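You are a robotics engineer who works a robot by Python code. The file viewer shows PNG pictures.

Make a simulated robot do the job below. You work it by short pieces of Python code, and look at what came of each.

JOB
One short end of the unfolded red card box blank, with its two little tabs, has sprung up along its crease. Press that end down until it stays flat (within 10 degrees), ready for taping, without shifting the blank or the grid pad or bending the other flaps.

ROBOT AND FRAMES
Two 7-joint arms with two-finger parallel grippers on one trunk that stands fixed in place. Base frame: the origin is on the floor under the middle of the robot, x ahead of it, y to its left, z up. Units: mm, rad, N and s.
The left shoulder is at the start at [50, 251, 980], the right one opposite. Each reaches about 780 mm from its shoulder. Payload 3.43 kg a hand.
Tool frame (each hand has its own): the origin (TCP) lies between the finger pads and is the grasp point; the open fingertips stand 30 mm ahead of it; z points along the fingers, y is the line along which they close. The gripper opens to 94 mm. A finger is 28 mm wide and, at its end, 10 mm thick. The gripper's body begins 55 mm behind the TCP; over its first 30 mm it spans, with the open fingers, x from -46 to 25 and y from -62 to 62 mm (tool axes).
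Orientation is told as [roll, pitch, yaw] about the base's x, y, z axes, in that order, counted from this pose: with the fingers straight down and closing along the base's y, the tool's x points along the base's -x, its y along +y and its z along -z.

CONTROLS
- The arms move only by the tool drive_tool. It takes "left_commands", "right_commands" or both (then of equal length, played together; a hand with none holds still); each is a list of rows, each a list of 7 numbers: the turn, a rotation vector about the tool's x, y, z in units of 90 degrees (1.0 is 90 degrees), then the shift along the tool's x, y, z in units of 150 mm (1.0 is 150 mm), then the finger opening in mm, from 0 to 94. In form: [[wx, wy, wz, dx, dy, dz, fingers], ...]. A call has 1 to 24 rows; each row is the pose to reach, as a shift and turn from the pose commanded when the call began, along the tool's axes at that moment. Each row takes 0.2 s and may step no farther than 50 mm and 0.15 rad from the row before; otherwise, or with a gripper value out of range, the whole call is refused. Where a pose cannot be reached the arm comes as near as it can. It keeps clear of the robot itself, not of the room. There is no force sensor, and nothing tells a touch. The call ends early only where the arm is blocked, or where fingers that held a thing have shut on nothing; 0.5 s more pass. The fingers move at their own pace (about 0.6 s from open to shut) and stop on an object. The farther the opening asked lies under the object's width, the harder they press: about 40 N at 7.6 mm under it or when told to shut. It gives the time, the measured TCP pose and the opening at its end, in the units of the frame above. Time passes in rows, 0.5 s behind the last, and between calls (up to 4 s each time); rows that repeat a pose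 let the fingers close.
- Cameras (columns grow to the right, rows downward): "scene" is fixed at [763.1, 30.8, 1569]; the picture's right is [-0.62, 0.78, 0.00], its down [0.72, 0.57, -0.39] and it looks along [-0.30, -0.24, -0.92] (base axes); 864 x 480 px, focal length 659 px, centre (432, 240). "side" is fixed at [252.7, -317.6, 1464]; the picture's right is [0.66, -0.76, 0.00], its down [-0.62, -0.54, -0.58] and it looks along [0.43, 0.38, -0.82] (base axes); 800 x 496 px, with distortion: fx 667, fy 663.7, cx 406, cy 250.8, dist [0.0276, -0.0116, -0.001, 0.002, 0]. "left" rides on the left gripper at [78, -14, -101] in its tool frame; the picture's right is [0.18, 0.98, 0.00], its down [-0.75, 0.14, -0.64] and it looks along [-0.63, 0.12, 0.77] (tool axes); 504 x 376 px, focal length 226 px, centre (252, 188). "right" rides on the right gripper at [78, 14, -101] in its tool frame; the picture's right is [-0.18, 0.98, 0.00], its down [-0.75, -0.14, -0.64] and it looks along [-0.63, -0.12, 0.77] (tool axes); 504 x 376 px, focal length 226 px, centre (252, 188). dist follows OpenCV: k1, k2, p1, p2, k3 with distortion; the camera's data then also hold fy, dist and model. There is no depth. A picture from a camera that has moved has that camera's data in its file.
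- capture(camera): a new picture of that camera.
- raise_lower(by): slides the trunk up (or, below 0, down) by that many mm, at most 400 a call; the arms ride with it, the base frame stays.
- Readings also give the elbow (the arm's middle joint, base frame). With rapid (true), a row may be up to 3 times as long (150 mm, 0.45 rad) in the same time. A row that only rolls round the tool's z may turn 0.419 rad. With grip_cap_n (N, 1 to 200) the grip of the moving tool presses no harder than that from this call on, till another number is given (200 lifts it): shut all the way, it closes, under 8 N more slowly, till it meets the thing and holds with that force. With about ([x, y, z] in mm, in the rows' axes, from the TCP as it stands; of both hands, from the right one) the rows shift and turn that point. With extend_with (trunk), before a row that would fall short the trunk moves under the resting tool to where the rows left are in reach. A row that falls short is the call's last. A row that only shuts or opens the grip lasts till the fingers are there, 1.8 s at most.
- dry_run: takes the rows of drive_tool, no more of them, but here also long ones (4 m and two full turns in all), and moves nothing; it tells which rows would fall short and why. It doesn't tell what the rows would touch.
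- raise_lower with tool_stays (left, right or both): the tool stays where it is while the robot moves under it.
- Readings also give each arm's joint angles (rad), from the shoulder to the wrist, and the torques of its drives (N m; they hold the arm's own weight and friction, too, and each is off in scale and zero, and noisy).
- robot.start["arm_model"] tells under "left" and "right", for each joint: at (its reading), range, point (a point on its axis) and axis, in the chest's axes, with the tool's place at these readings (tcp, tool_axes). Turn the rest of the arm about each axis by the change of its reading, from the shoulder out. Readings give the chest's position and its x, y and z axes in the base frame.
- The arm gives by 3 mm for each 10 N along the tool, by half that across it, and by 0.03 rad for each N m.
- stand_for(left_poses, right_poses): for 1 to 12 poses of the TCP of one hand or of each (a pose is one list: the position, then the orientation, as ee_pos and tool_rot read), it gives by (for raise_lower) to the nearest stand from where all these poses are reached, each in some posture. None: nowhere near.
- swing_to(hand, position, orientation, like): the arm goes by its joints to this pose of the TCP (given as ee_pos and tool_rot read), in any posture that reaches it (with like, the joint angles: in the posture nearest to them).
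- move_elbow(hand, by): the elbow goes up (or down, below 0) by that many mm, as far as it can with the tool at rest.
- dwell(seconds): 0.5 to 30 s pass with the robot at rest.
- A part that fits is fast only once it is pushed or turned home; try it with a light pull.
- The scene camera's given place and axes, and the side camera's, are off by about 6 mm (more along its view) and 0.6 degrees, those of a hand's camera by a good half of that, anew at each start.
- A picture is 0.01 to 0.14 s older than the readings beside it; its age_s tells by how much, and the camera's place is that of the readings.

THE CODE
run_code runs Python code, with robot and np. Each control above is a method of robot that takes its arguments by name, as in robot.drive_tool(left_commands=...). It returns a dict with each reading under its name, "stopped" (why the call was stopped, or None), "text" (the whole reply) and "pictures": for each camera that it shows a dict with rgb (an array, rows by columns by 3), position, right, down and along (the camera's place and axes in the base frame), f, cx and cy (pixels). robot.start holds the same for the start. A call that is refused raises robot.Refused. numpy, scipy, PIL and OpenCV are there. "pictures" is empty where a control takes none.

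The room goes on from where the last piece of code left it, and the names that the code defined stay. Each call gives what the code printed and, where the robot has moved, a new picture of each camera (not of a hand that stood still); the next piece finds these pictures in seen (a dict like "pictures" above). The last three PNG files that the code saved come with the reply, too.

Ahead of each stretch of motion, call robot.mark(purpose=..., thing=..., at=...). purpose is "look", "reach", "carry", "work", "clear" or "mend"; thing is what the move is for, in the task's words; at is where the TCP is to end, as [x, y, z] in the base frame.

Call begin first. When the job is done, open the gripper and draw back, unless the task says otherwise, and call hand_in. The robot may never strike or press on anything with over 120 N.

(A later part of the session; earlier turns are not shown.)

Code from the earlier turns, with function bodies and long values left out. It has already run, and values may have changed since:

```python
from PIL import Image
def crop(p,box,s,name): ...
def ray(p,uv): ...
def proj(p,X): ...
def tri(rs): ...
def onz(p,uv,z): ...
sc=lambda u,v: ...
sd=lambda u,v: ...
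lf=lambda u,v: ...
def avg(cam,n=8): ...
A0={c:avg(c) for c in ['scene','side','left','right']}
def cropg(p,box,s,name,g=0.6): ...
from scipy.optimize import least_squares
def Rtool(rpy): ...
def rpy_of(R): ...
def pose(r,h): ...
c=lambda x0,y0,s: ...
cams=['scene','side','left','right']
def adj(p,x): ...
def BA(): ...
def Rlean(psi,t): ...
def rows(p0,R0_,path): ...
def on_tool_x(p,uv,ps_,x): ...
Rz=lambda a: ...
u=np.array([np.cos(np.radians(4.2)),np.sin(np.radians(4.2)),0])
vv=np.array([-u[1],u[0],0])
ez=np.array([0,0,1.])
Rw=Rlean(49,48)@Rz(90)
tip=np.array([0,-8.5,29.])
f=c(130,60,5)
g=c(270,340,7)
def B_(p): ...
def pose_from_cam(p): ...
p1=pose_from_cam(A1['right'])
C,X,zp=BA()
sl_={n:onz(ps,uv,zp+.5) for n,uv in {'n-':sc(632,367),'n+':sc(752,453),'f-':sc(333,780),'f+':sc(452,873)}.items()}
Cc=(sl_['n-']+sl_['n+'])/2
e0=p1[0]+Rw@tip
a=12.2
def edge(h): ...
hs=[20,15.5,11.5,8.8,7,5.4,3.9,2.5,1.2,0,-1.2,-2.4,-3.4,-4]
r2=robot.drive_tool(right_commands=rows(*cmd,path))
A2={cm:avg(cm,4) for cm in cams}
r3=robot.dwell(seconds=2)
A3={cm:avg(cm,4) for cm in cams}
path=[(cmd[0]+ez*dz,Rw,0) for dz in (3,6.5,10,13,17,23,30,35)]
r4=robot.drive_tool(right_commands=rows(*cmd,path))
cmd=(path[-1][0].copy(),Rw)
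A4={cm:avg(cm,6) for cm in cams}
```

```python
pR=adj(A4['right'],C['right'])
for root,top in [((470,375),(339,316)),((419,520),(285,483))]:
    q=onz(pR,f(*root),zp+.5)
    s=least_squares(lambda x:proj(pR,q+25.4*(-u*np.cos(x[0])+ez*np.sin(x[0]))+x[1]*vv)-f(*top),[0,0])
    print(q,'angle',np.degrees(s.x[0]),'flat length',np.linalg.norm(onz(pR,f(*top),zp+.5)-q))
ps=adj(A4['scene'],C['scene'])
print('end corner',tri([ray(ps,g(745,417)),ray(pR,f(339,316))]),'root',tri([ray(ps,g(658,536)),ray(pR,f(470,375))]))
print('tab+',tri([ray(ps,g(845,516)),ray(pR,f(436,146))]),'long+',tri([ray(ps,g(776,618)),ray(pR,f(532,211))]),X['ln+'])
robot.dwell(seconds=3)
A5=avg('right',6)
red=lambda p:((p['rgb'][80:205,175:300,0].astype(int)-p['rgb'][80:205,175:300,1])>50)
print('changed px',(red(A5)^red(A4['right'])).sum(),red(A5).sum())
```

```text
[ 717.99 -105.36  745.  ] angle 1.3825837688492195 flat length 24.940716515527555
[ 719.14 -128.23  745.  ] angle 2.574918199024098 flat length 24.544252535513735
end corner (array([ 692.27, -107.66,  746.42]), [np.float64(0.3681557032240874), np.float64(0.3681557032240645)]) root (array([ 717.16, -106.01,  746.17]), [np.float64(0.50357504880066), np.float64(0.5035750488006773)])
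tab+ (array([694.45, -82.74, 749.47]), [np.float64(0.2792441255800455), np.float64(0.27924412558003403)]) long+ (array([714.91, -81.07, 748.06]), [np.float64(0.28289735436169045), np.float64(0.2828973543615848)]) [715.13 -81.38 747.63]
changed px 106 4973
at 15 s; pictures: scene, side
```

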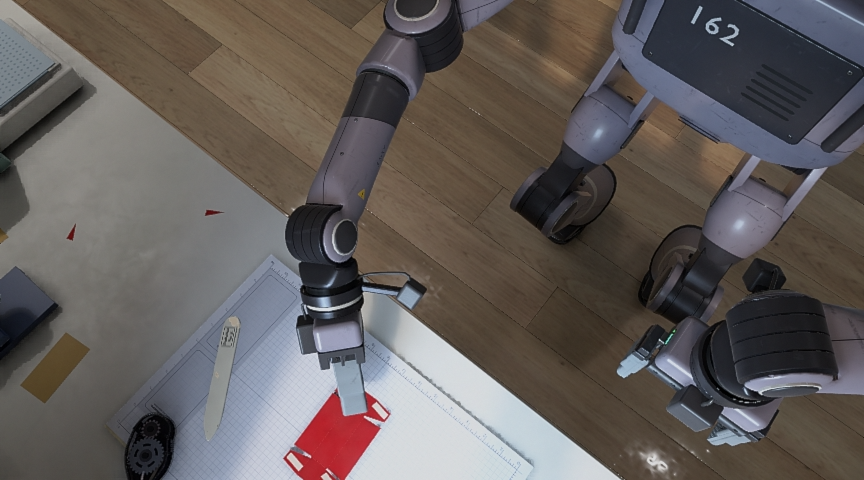

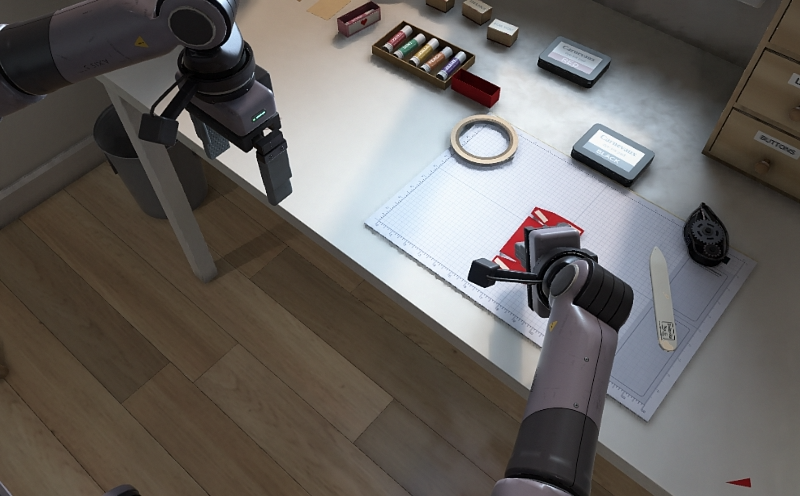

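```python
cropg(A5,(130,60,380,250),5,'b.png',.7)
m=np.dstack([red(A5),red(A4['right']),red(A4['right'])]).astype(np.uint8)*255
Image.fromarray(m).resize((750,750),Image.NEAREST).save('a.png')
print(A5['position'],A4['right']['position'])
```

```text
[ 604.  -128.6  875.2] [ 604.  -128.6  875.2]
at 15 s; pictures: b.png, a.png
```

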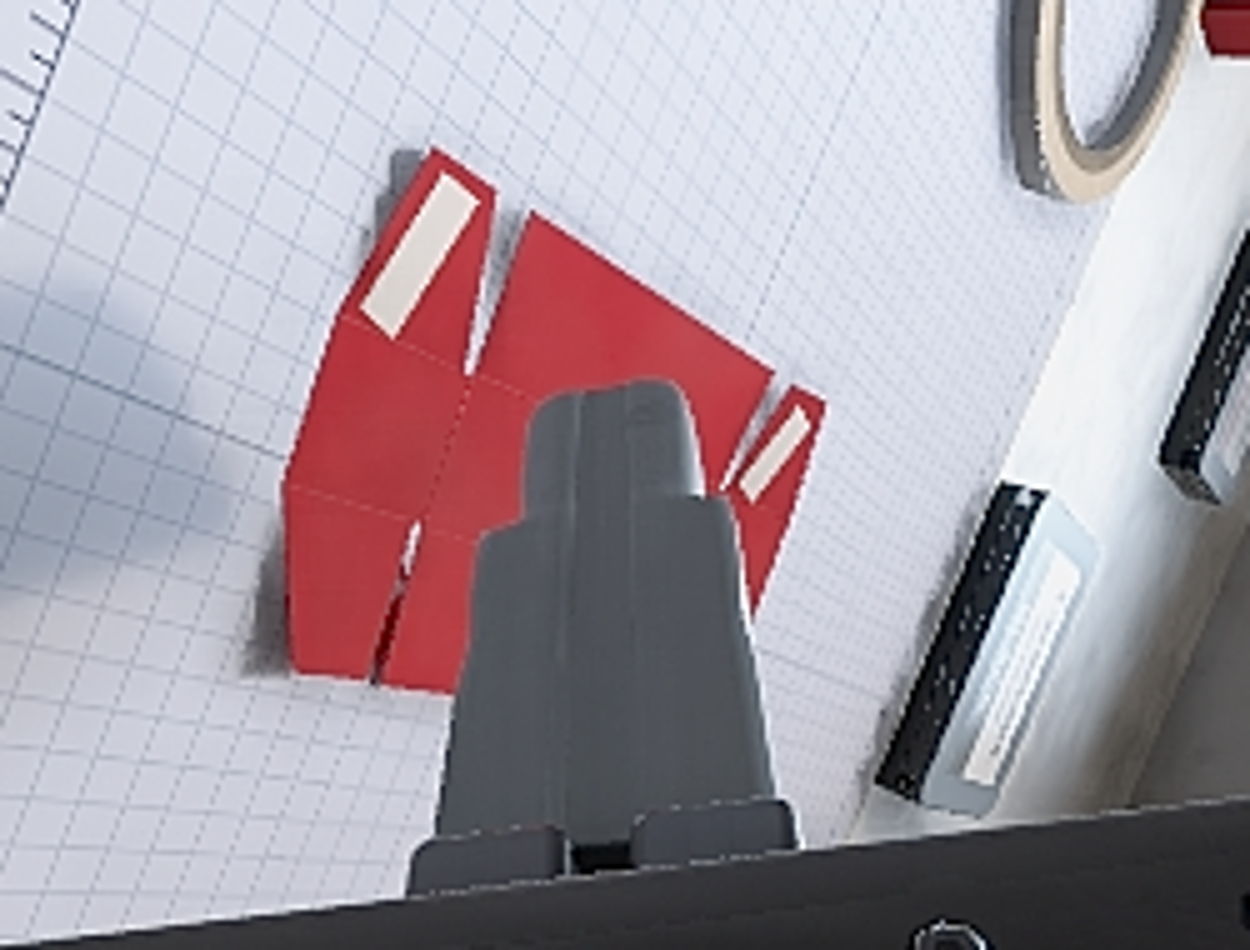

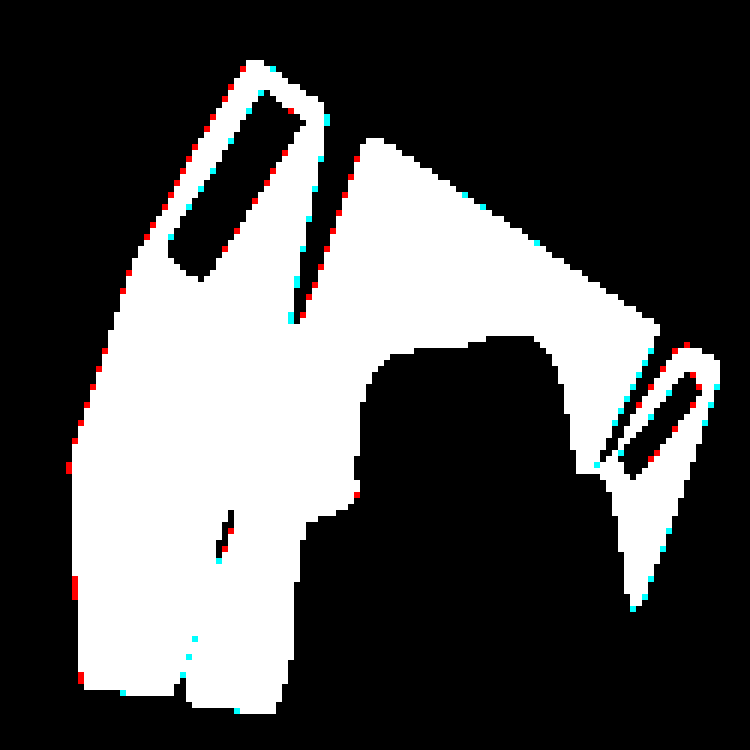

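```python
pe=np.array([570.,-250,930]); ctrl=cmd[0]+[-35,-35,95]
N=11; path=[]
for i in range(1,N+1):
    s=i/N; s=s*s*(3-2*s)
    path.append(((1-s)**2*cmd[0]+2*s*(1-s)*ctrl+s*s*pe,Rw,float(np.clip((i-3)/6,0,1)*94)))
rw=rows(*cmd,path); d=robot.dry_run(right_commands=rw); print(d['text'])
if 'every row' in d['text']:
    robot.mark(purpose='clear',thing='red card box blank',at=[float(x) for x in pe])
    r5=robot.drive_tool(right_commands=rw); cmd=(pe,Rw); print(r5['stopped'],r5['right_ee_pos'],r5['right_gripper_width'])
    A6={cm:avg(cm,6) for cm in cams}
    crop(A6['scene'],(270,360,410,480),8,'a.png'); crop(A6['side'],(480,190,600,300),8,'b.png')
    Image.fromarray(np.clip(128+2*(A6['scene']['rgb'].astype(int)-A0['scene']['rgb']),0,255).astype(np.uint8)).save('c.png')
```

```text
every row is in reach
None [570.1, -252.4, 929.7] 93.7
at 17 s; pictures: scene, right, side, a.png, b.png, c.png
```

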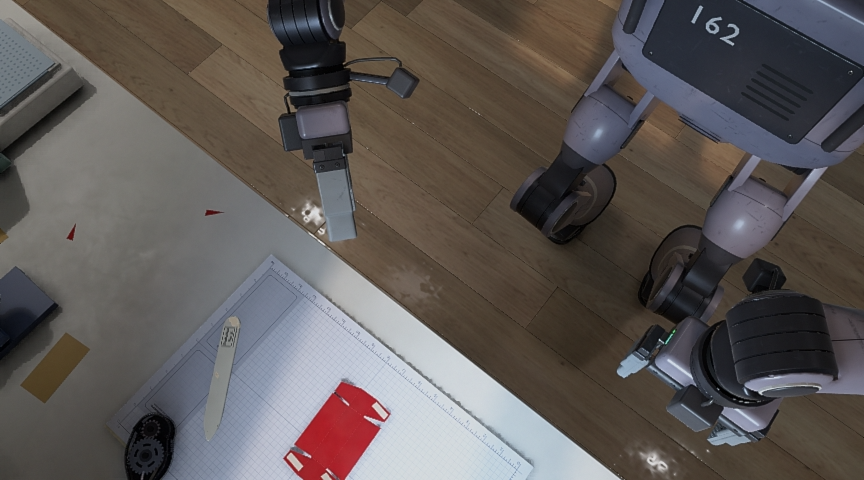

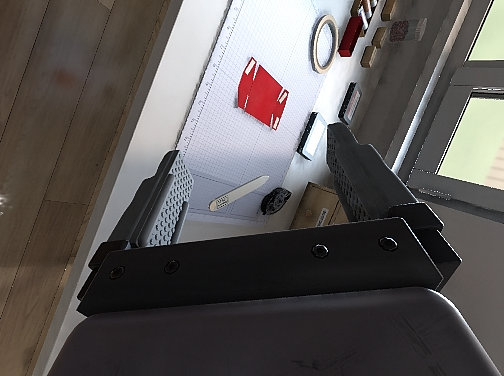

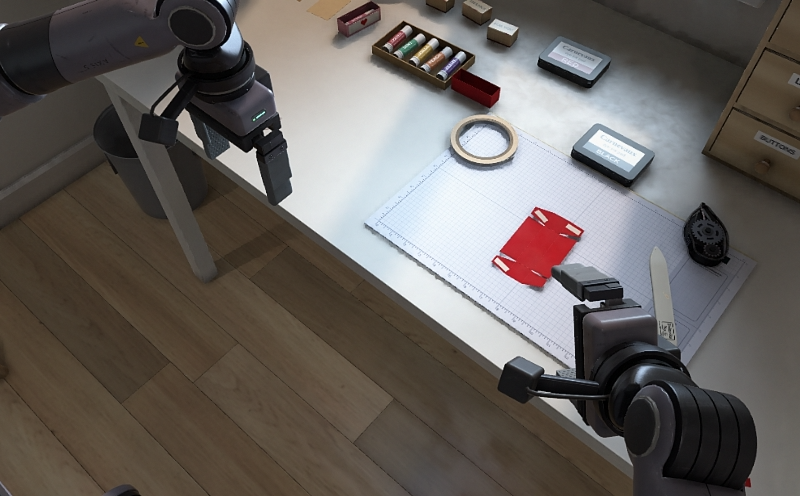

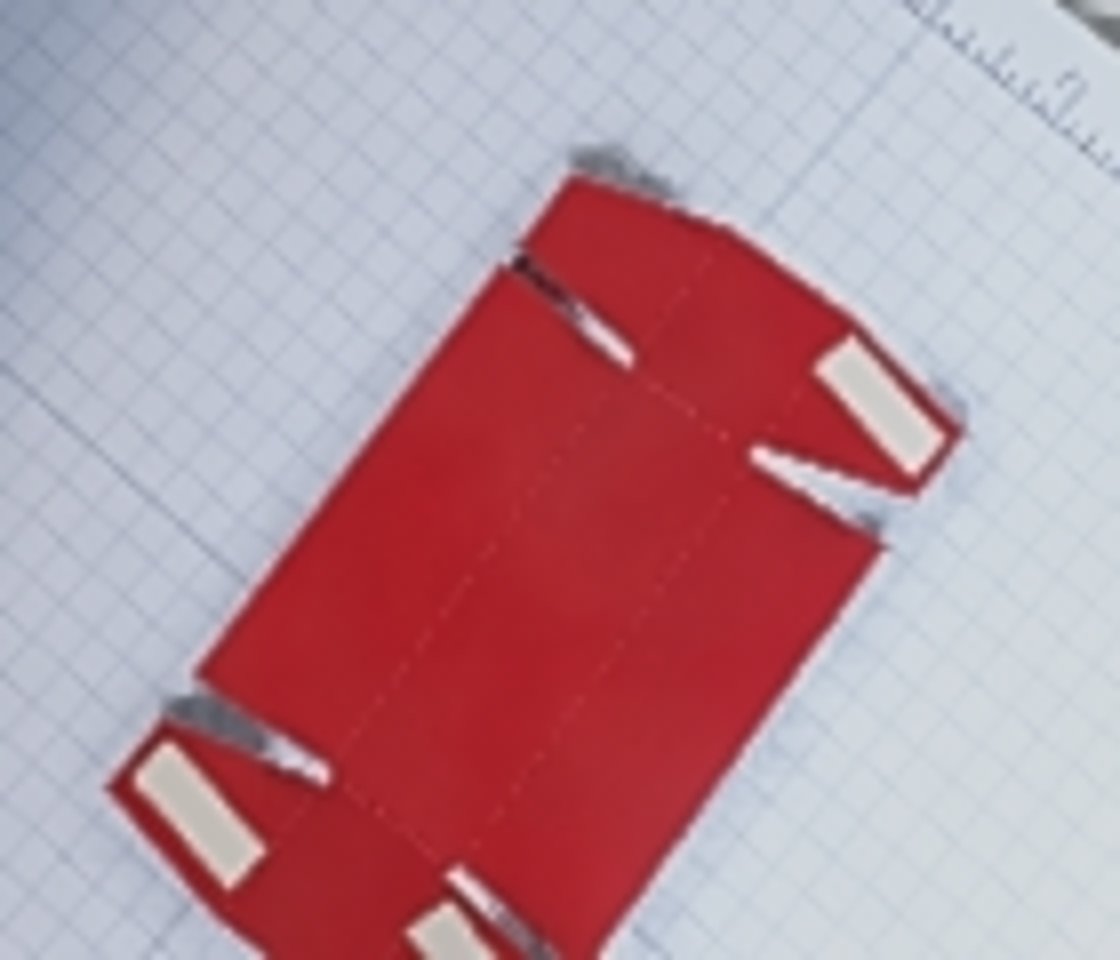

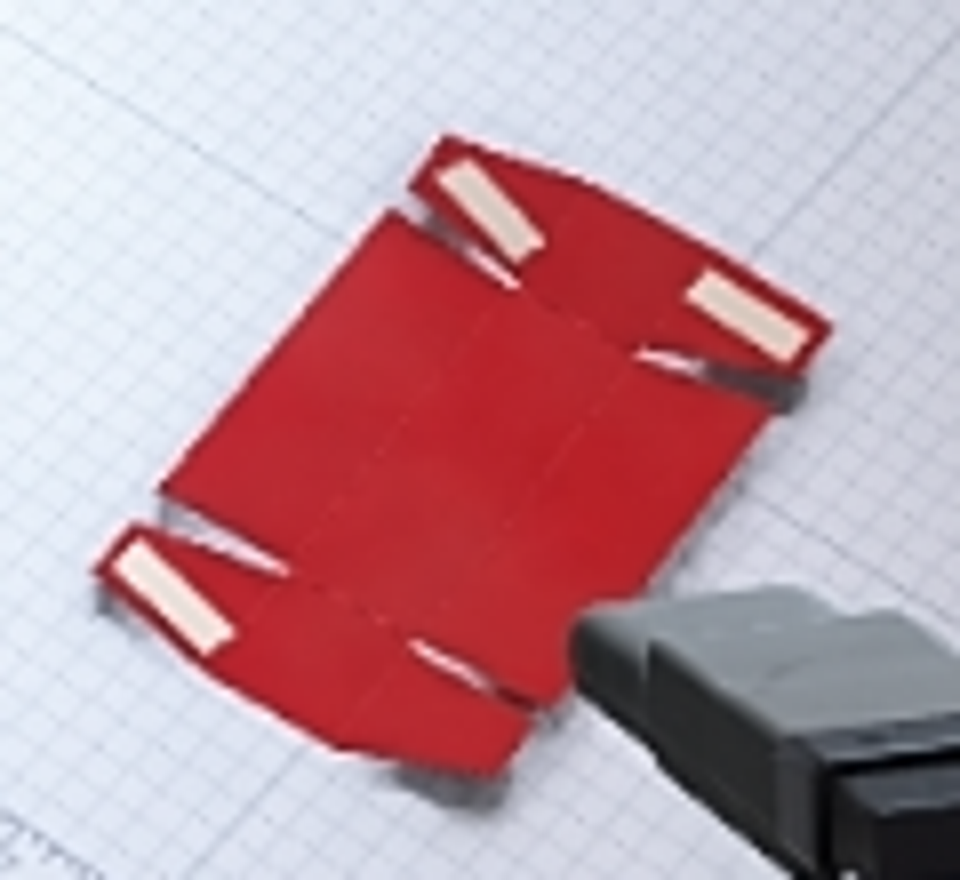

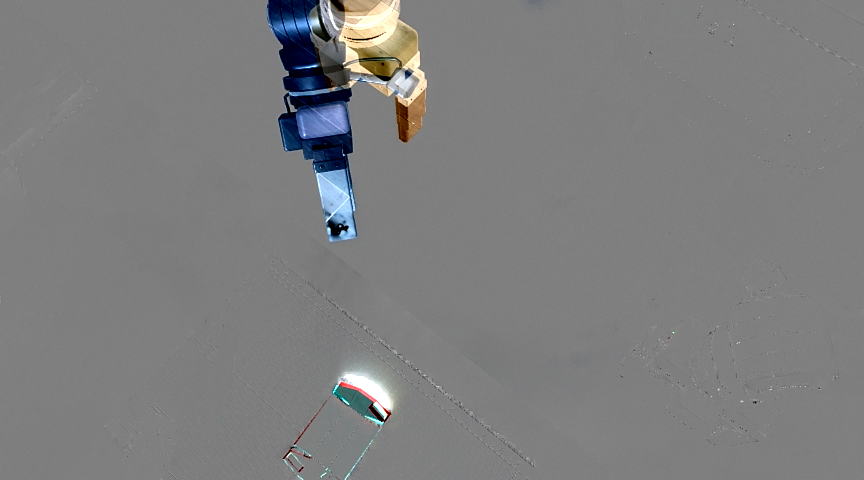

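Request:
hand_in()

```text
Handed in.
```

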